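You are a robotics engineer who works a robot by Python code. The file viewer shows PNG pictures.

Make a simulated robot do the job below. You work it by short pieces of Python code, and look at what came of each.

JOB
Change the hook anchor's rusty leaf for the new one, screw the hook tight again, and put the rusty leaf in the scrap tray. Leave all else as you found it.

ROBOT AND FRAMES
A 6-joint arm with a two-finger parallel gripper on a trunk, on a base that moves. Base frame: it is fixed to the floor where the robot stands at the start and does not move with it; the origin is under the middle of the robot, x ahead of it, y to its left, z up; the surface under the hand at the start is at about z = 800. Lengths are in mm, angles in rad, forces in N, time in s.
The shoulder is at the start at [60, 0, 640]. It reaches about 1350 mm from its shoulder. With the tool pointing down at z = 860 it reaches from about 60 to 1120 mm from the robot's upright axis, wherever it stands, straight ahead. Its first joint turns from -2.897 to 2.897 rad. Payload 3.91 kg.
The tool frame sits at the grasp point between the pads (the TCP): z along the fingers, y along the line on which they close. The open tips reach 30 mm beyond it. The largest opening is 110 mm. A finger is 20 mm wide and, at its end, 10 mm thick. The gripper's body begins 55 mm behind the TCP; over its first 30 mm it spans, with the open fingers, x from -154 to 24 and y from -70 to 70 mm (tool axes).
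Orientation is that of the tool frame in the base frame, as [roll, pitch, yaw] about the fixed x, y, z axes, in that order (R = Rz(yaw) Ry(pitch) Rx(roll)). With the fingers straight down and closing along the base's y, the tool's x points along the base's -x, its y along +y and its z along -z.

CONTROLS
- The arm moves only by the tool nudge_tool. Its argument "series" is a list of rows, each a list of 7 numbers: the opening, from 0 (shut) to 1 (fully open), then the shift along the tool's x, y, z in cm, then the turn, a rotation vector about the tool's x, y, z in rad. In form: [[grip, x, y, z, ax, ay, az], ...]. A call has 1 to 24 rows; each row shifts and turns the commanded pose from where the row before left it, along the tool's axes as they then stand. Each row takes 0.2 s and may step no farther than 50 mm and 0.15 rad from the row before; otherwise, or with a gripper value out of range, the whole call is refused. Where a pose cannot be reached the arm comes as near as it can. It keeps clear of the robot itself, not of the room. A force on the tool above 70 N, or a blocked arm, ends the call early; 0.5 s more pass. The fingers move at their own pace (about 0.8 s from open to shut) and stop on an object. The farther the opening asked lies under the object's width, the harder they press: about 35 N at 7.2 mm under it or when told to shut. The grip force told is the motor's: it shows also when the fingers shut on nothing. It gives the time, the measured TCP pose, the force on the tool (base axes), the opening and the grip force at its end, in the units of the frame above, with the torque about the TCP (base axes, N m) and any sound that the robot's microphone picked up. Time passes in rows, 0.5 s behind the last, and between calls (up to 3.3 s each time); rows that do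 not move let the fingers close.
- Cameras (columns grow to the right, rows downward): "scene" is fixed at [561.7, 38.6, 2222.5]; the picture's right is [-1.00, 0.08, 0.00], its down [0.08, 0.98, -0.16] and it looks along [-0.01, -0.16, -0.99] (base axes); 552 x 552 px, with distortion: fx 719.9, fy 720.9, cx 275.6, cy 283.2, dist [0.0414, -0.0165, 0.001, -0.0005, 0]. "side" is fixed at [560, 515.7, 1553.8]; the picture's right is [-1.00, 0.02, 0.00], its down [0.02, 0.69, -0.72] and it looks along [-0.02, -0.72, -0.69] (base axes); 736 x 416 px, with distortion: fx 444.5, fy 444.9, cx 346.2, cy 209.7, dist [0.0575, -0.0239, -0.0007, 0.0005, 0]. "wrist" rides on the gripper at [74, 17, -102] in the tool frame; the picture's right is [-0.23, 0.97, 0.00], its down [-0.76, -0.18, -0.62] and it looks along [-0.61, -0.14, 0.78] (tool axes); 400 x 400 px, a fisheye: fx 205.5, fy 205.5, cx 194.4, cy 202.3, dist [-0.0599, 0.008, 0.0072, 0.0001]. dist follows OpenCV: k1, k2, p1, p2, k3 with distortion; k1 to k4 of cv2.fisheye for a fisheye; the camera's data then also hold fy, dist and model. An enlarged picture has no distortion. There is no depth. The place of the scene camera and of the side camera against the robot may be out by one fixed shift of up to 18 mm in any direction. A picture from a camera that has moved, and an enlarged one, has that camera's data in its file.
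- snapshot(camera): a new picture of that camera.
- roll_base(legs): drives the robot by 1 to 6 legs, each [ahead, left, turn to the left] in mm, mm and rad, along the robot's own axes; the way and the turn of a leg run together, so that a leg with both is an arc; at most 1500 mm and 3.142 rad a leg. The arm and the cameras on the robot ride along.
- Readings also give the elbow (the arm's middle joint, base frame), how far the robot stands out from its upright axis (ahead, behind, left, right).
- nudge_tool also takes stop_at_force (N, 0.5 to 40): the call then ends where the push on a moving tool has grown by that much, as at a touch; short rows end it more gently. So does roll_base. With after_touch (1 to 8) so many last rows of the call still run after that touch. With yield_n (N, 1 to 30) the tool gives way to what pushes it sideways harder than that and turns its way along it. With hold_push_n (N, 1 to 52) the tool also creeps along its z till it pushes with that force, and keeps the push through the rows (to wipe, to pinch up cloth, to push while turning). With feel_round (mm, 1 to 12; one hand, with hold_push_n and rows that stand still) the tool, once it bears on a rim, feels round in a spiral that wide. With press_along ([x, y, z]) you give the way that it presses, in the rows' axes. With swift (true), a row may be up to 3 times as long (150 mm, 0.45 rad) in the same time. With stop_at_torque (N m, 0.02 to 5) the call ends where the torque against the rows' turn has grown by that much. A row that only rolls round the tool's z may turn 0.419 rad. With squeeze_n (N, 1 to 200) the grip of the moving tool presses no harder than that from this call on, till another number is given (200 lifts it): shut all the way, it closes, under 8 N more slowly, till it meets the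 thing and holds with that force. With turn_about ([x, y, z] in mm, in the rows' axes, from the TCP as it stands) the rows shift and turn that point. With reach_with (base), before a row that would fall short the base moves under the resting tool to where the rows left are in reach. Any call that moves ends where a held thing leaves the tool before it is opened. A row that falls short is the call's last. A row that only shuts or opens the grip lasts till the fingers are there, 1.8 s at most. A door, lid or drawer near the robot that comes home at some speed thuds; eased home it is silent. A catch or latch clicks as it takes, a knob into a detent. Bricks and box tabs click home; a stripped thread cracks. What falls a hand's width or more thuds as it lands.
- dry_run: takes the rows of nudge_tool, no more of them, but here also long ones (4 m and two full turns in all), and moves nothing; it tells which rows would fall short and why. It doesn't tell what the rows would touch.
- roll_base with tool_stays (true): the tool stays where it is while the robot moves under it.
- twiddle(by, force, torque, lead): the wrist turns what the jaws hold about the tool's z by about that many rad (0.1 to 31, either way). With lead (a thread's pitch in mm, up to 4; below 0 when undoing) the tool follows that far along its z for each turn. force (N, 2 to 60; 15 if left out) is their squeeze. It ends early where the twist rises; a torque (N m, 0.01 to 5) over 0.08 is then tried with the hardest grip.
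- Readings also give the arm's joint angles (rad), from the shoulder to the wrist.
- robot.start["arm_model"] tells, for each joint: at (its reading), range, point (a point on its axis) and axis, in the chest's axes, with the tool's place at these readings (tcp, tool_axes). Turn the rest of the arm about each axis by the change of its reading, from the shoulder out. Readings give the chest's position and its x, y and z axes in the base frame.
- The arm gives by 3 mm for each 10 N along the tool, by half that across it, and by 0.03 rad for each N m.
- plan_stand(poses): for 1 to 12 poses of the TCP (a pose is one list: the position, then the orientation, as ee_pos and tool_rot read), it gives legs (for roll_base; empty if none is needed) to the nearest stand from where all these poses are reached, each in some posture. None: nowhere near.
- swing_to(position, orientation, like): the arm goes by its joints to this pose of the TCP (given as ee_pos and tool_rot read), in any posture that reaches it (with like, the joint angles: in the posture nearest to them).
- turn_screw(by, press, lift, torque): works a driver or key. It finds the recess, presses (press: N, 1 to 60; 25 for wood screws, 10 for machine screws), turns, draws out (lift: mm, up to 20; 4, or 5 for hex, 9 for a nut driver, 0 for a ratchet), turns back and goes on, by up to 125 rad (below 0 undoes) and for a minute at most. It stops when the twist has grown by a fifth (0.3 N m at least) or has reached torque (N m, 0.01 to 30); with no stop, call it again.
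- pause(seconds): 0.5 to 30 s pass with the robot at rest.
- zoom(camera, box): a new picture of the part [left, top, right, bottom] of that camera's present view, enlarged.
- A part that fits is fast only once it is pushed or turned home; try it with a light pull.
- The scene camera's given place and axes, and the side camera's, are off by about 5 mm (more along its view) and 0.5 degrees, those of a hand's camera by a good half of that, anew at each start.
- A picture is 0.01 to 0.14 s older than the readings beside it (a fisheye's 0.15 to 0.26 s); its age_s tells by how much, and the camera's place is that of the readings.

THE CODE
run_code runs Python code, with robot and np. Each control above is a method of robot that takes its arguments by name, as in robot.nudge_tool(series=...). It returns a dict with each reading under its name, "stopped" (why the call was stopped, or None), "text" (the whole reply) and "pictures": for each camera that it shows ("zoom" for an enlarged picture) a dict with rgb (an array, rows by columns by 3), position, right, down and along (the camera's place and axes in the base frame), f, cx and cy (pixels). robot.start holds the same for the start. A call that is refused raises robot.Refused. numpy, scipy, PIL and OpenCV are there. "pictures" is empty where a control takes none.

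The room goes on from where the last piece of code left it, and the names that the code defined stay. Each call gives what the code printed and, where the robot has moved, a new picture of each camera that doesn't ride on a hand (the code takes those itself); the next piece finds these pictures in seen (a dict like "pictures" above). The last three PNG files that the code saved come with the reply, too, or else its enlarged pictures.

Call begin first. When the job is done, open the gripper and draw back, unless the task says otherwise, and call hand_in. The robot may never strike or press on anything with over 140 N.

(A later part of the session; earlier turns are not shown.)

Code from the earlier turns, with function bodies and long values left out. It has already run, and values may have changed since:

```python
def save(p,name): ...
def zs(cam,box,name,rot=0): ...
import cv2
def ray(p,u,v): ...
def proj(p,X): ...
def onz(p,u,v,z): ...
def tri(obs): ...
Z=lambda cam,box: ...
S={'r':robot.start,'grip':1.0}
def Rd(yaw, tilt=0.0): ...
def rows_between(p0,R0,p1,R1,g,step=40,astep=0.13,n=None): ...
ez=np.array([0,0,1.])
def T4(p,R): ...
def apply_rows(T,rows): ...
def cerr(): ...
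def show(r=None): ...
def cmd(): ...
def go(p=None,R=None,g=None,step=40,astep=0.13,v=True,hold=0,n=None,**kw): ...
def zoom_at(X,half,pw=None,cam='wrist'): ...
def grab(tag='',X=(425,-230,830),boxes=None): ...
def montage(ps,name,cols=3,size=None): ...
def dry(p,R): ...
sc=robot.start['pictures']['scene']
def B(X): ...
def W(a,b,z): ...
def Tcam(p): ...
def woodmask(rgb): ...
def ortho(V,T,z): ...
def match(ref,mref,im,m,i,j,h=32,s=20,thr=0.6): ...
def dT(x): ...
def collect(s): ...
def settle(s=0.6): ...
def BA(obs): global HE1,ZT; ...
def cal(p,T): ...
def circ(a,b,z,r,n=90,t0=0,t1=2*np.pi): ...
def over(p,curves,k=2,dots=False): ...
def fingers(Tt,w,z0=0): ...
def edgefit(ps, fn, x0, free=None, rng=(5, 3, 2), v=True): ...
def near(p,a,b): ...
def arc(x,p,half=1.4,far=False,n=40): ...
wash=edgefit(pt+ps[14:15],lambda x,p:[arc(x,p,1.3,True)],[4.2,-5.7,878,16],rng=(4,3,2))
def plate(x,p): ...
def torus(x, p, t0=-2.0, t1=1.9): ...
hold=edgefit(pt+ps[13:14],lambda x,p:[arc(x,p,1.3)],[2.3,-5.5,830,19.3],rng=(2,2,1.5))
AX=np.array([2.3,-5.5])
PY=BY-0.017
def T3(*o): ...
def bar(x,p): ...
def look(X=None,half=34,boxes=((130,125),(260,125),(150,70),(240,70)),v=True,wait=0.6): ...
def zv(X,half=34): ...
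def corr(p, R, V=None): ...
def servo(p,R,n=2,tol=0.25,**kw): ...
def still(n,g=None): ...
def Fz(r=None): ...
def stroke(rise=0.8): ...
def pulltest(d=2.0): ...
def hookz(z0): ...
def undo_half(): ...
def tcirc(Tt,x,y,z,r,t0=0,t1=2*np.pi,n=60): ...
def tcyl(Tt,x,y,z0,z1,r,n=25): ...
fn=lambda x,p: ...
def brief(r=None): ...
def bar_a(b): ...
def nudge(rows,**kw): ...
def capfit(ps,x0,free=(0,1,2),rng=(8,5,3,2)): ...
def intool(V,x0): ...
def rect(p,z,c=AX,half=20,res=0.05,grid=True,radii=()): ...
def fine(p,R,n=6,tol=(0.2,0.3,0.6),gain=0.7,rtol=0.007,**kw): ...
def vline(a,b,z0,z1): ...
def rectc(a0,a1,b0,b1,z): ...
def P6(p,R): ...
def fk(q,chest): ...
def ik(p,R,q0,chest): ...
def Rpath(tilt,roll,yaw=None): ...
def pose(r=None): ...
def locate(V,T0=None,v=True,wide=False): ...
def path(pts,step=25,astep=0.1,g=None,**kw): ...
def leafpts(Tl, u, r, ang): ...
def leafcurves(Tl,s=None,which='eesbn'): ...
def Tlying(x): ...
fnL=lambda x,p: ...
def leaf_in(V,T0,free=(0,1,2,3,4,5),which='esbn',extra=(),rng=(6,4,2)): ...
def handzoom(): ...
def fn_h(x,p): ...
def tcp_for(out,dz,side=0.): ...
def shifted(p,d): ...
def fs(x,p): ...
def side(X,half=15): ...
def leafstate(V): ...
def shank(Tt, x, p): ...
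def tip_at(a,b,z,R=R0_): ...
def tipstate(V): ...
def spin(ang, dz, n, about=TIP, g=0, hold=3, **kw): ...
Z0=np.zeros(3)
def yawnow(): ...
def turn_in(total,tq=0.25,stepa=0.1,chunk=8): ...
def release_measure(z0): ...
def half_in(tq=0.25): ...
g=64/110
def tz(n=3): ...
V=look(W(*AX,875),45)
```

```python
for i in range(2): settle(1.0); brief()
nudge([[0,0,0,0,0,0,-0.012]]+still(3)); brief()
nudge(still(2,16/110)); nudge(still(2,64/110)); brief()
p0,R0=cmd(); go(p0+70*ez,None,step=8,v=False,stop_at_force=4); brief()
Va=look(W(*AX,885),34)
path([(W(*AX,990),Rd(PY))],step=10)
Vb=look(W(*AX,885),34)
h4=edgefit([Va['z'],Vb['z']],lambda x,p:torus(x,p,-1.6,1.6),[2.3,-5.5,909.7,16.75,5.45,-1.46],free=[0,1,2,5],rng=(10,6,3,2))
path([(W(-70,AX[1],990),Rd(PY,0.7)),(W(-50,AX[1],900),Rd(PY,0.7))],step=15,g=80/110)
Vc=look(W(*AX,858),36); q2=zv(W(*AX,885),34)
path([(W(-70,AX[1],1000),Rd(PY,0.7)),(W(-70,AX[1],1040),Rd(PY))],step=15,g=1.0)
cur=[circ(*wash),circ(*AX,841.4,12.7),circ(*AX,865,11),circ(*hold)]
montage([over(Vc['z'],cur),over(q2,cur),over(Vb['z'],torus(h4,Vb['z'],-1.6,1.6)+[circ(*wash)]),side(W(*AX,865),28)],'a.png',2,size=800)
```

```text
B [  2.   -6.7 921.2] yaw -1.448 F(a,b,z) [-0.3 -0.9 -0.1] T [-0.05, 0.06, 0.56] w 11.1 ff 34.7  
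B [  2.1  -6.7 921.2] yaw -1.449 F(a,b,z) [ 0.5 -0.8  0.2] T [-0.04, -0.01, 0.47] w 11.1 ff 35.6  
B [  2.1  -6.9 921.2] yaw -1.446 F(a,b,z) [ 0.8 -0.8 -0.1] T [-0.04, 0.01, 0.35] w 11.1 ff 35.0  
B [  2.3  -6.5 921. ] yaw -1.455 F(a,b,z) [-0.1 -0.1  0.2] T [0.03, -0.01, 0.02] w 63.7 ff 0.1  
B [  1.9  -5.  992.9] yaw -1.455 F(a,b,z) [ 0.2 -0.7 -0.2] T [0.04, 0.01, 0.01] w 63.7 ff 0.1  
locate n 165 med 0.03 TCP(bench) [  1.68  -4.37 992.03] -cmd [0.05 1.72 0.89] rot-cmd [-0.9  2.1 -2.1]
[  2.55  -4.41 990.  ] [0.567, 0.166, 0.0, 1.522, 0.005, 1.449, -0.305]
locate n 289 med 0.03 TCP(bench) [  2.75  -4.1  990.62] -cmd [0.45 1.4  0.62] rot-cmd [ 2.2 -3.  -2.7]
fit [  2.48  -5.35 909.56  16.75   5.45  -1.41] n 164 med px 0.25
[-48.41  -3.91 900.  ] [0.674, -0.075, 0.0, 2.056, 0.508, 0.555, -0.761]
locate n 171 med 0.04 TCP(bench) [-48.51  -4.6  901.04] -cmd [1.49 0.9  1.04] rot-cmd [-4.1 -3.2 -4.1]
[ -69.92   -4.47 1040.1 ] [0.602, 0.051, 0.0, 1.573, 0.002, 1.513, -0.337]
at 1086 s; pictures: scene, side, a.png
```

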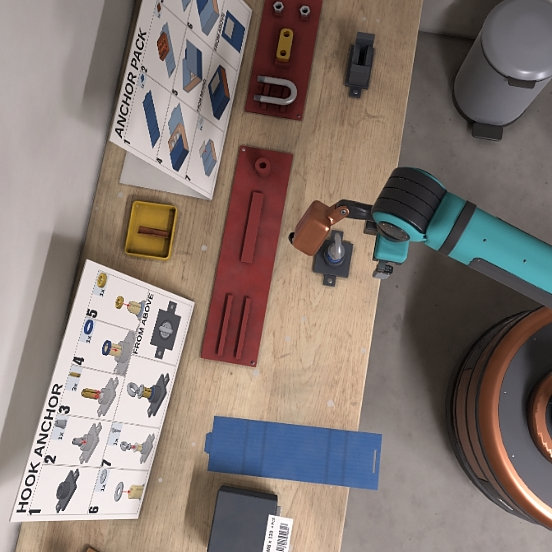

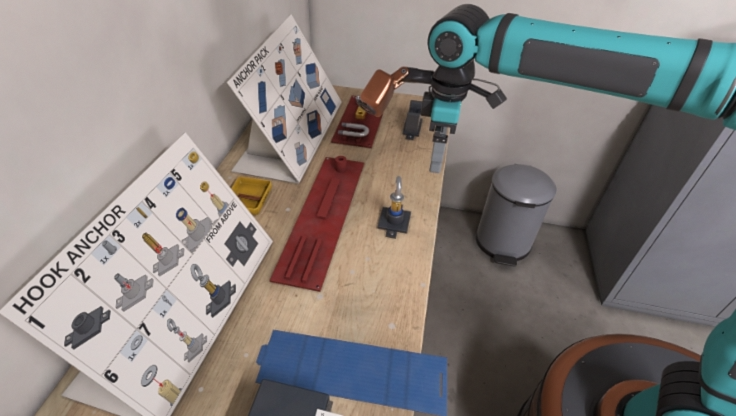

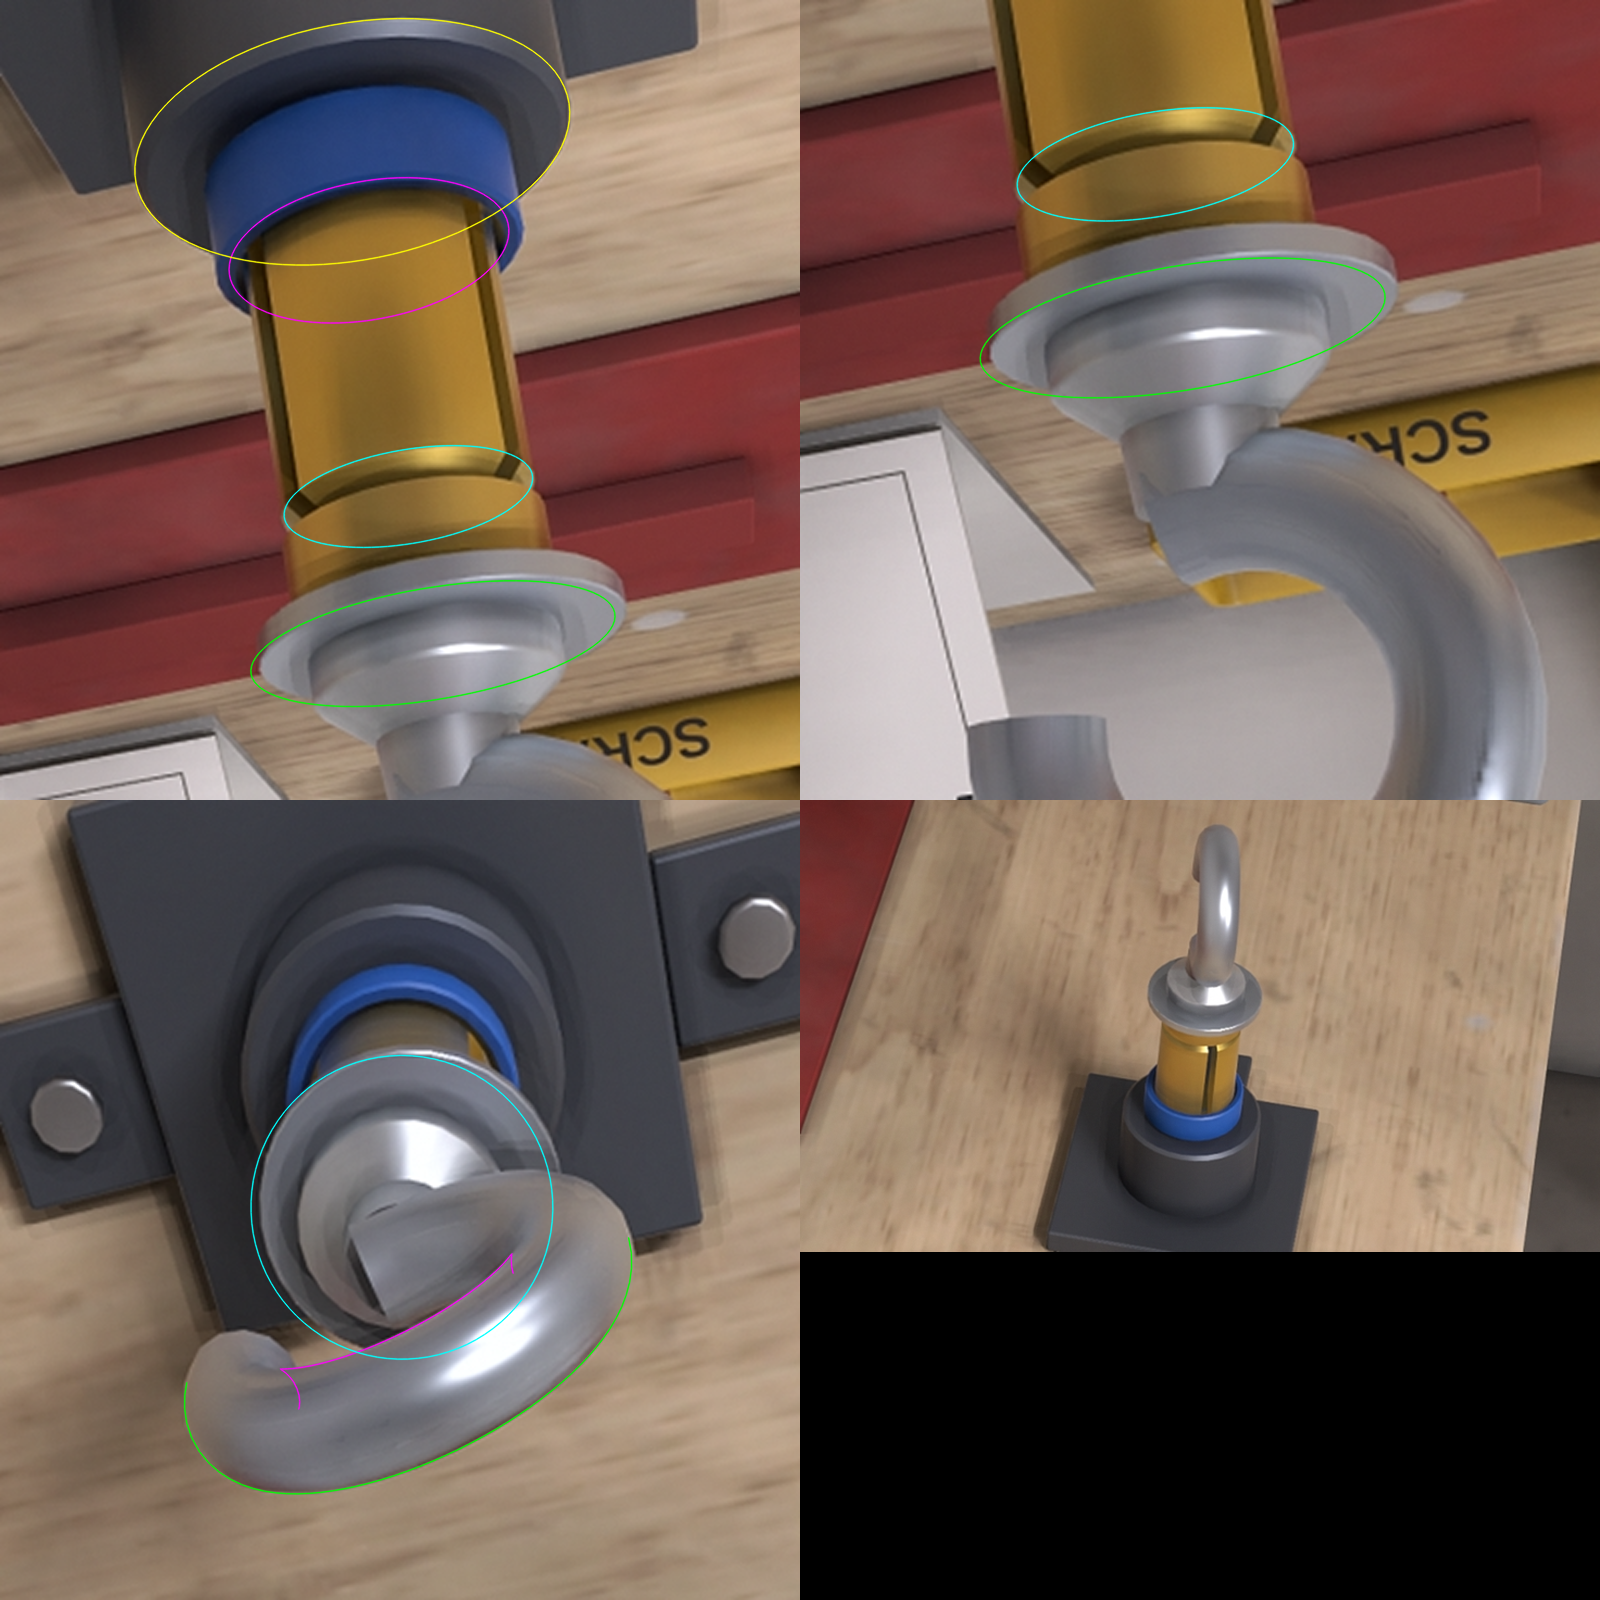

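```python
path([(W(-200,-120,1100),Rd(PY))],step=25,g=1.0); settle(1.0); brief()
n=robot.snapshot(camera='scene')['pictures']['scene']
d=np.abs(cv2.GaussianBlur(n['rgb'].astype(np.float32),(0,0),1)-cv2.GaussianBlur(sc['rgb'].astype(np.float32),(0,0),1)).max(2)
montage([sc,n,np.repeat(np.clip(d*4,0,255)[...,None],3,2)],'a.png',3)
montage([Z('scene',[110,185,195,270]),Z('scene',[300,220,370,290])],'b.png',2)
print([ (r['time'],l) for T,r in S['log'] for l in r['text'].split('\n') if any(k in l.lower() for k in ('sound','thud','crack','click','microphone'))])
```

```text
[-199.06 -117.95 1099.1 ] [0.876, -0.047, 0.0, 1.571, 0.005, 1.613, -0.611]
B [-198.7 -118.  1099. ] yaw -0.004 F(a,b,z) [ 0.1 -0.3 -0. ] T [0.01, -0.03, -0.01] w 109.7 ff 0.1  
[]
at 1089 s; pictures: scene, side, a.png, b.png
```

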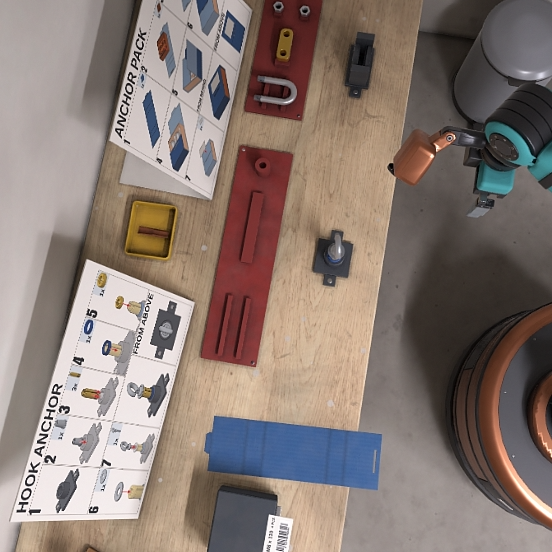

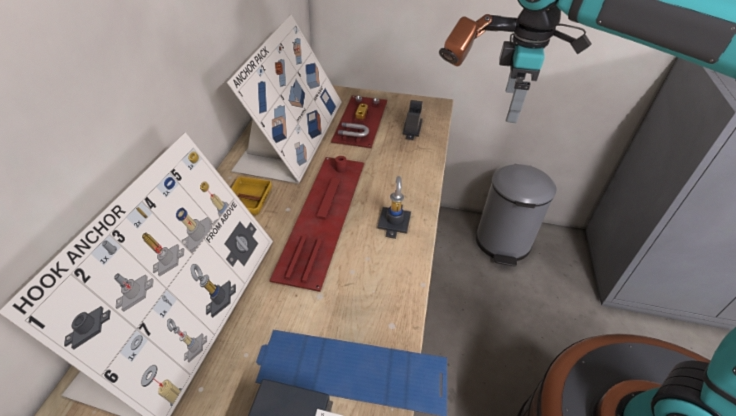

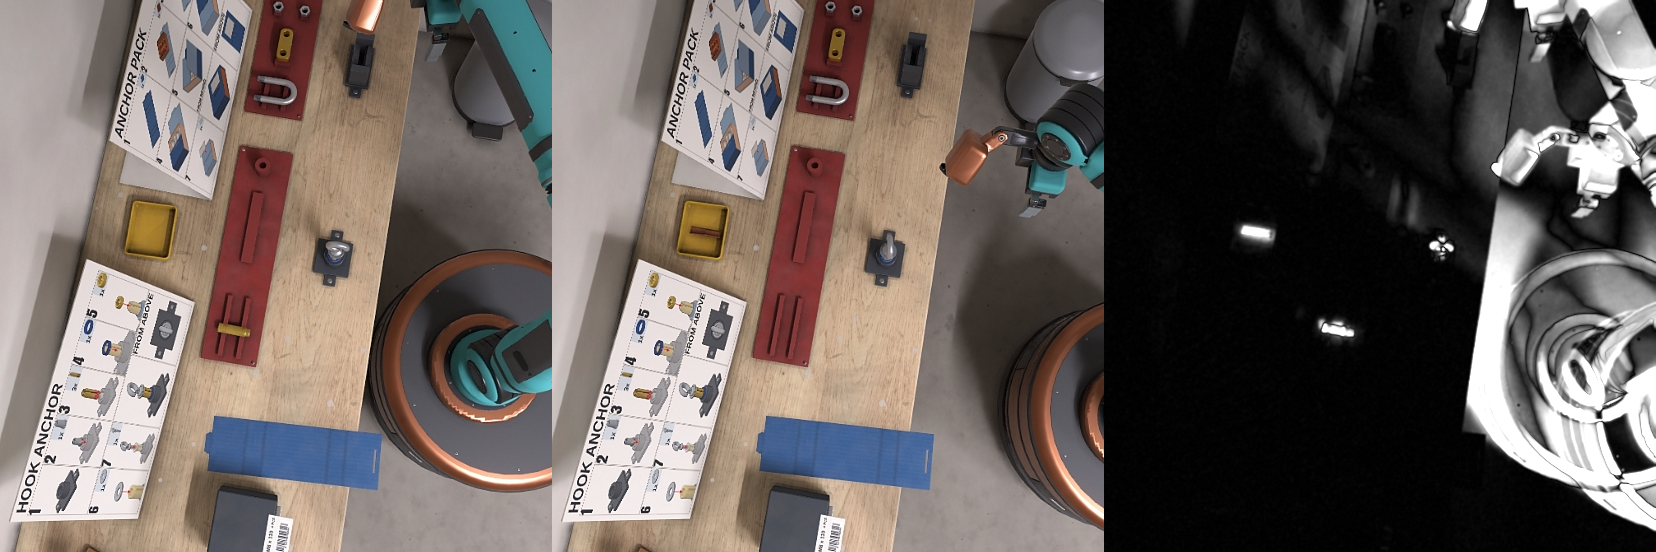

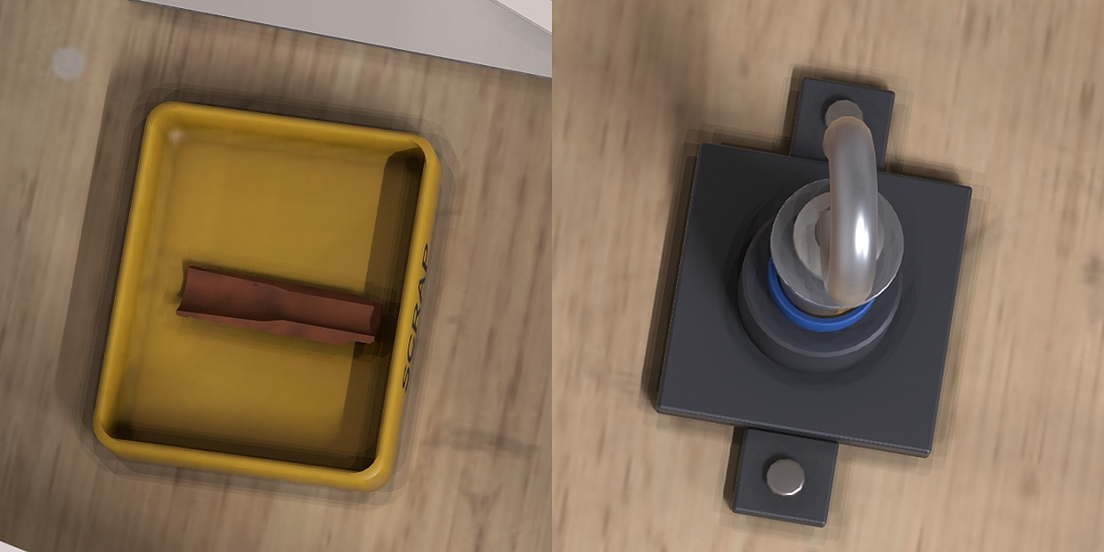

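Request:
hand_in()

```text
Handed in.
```

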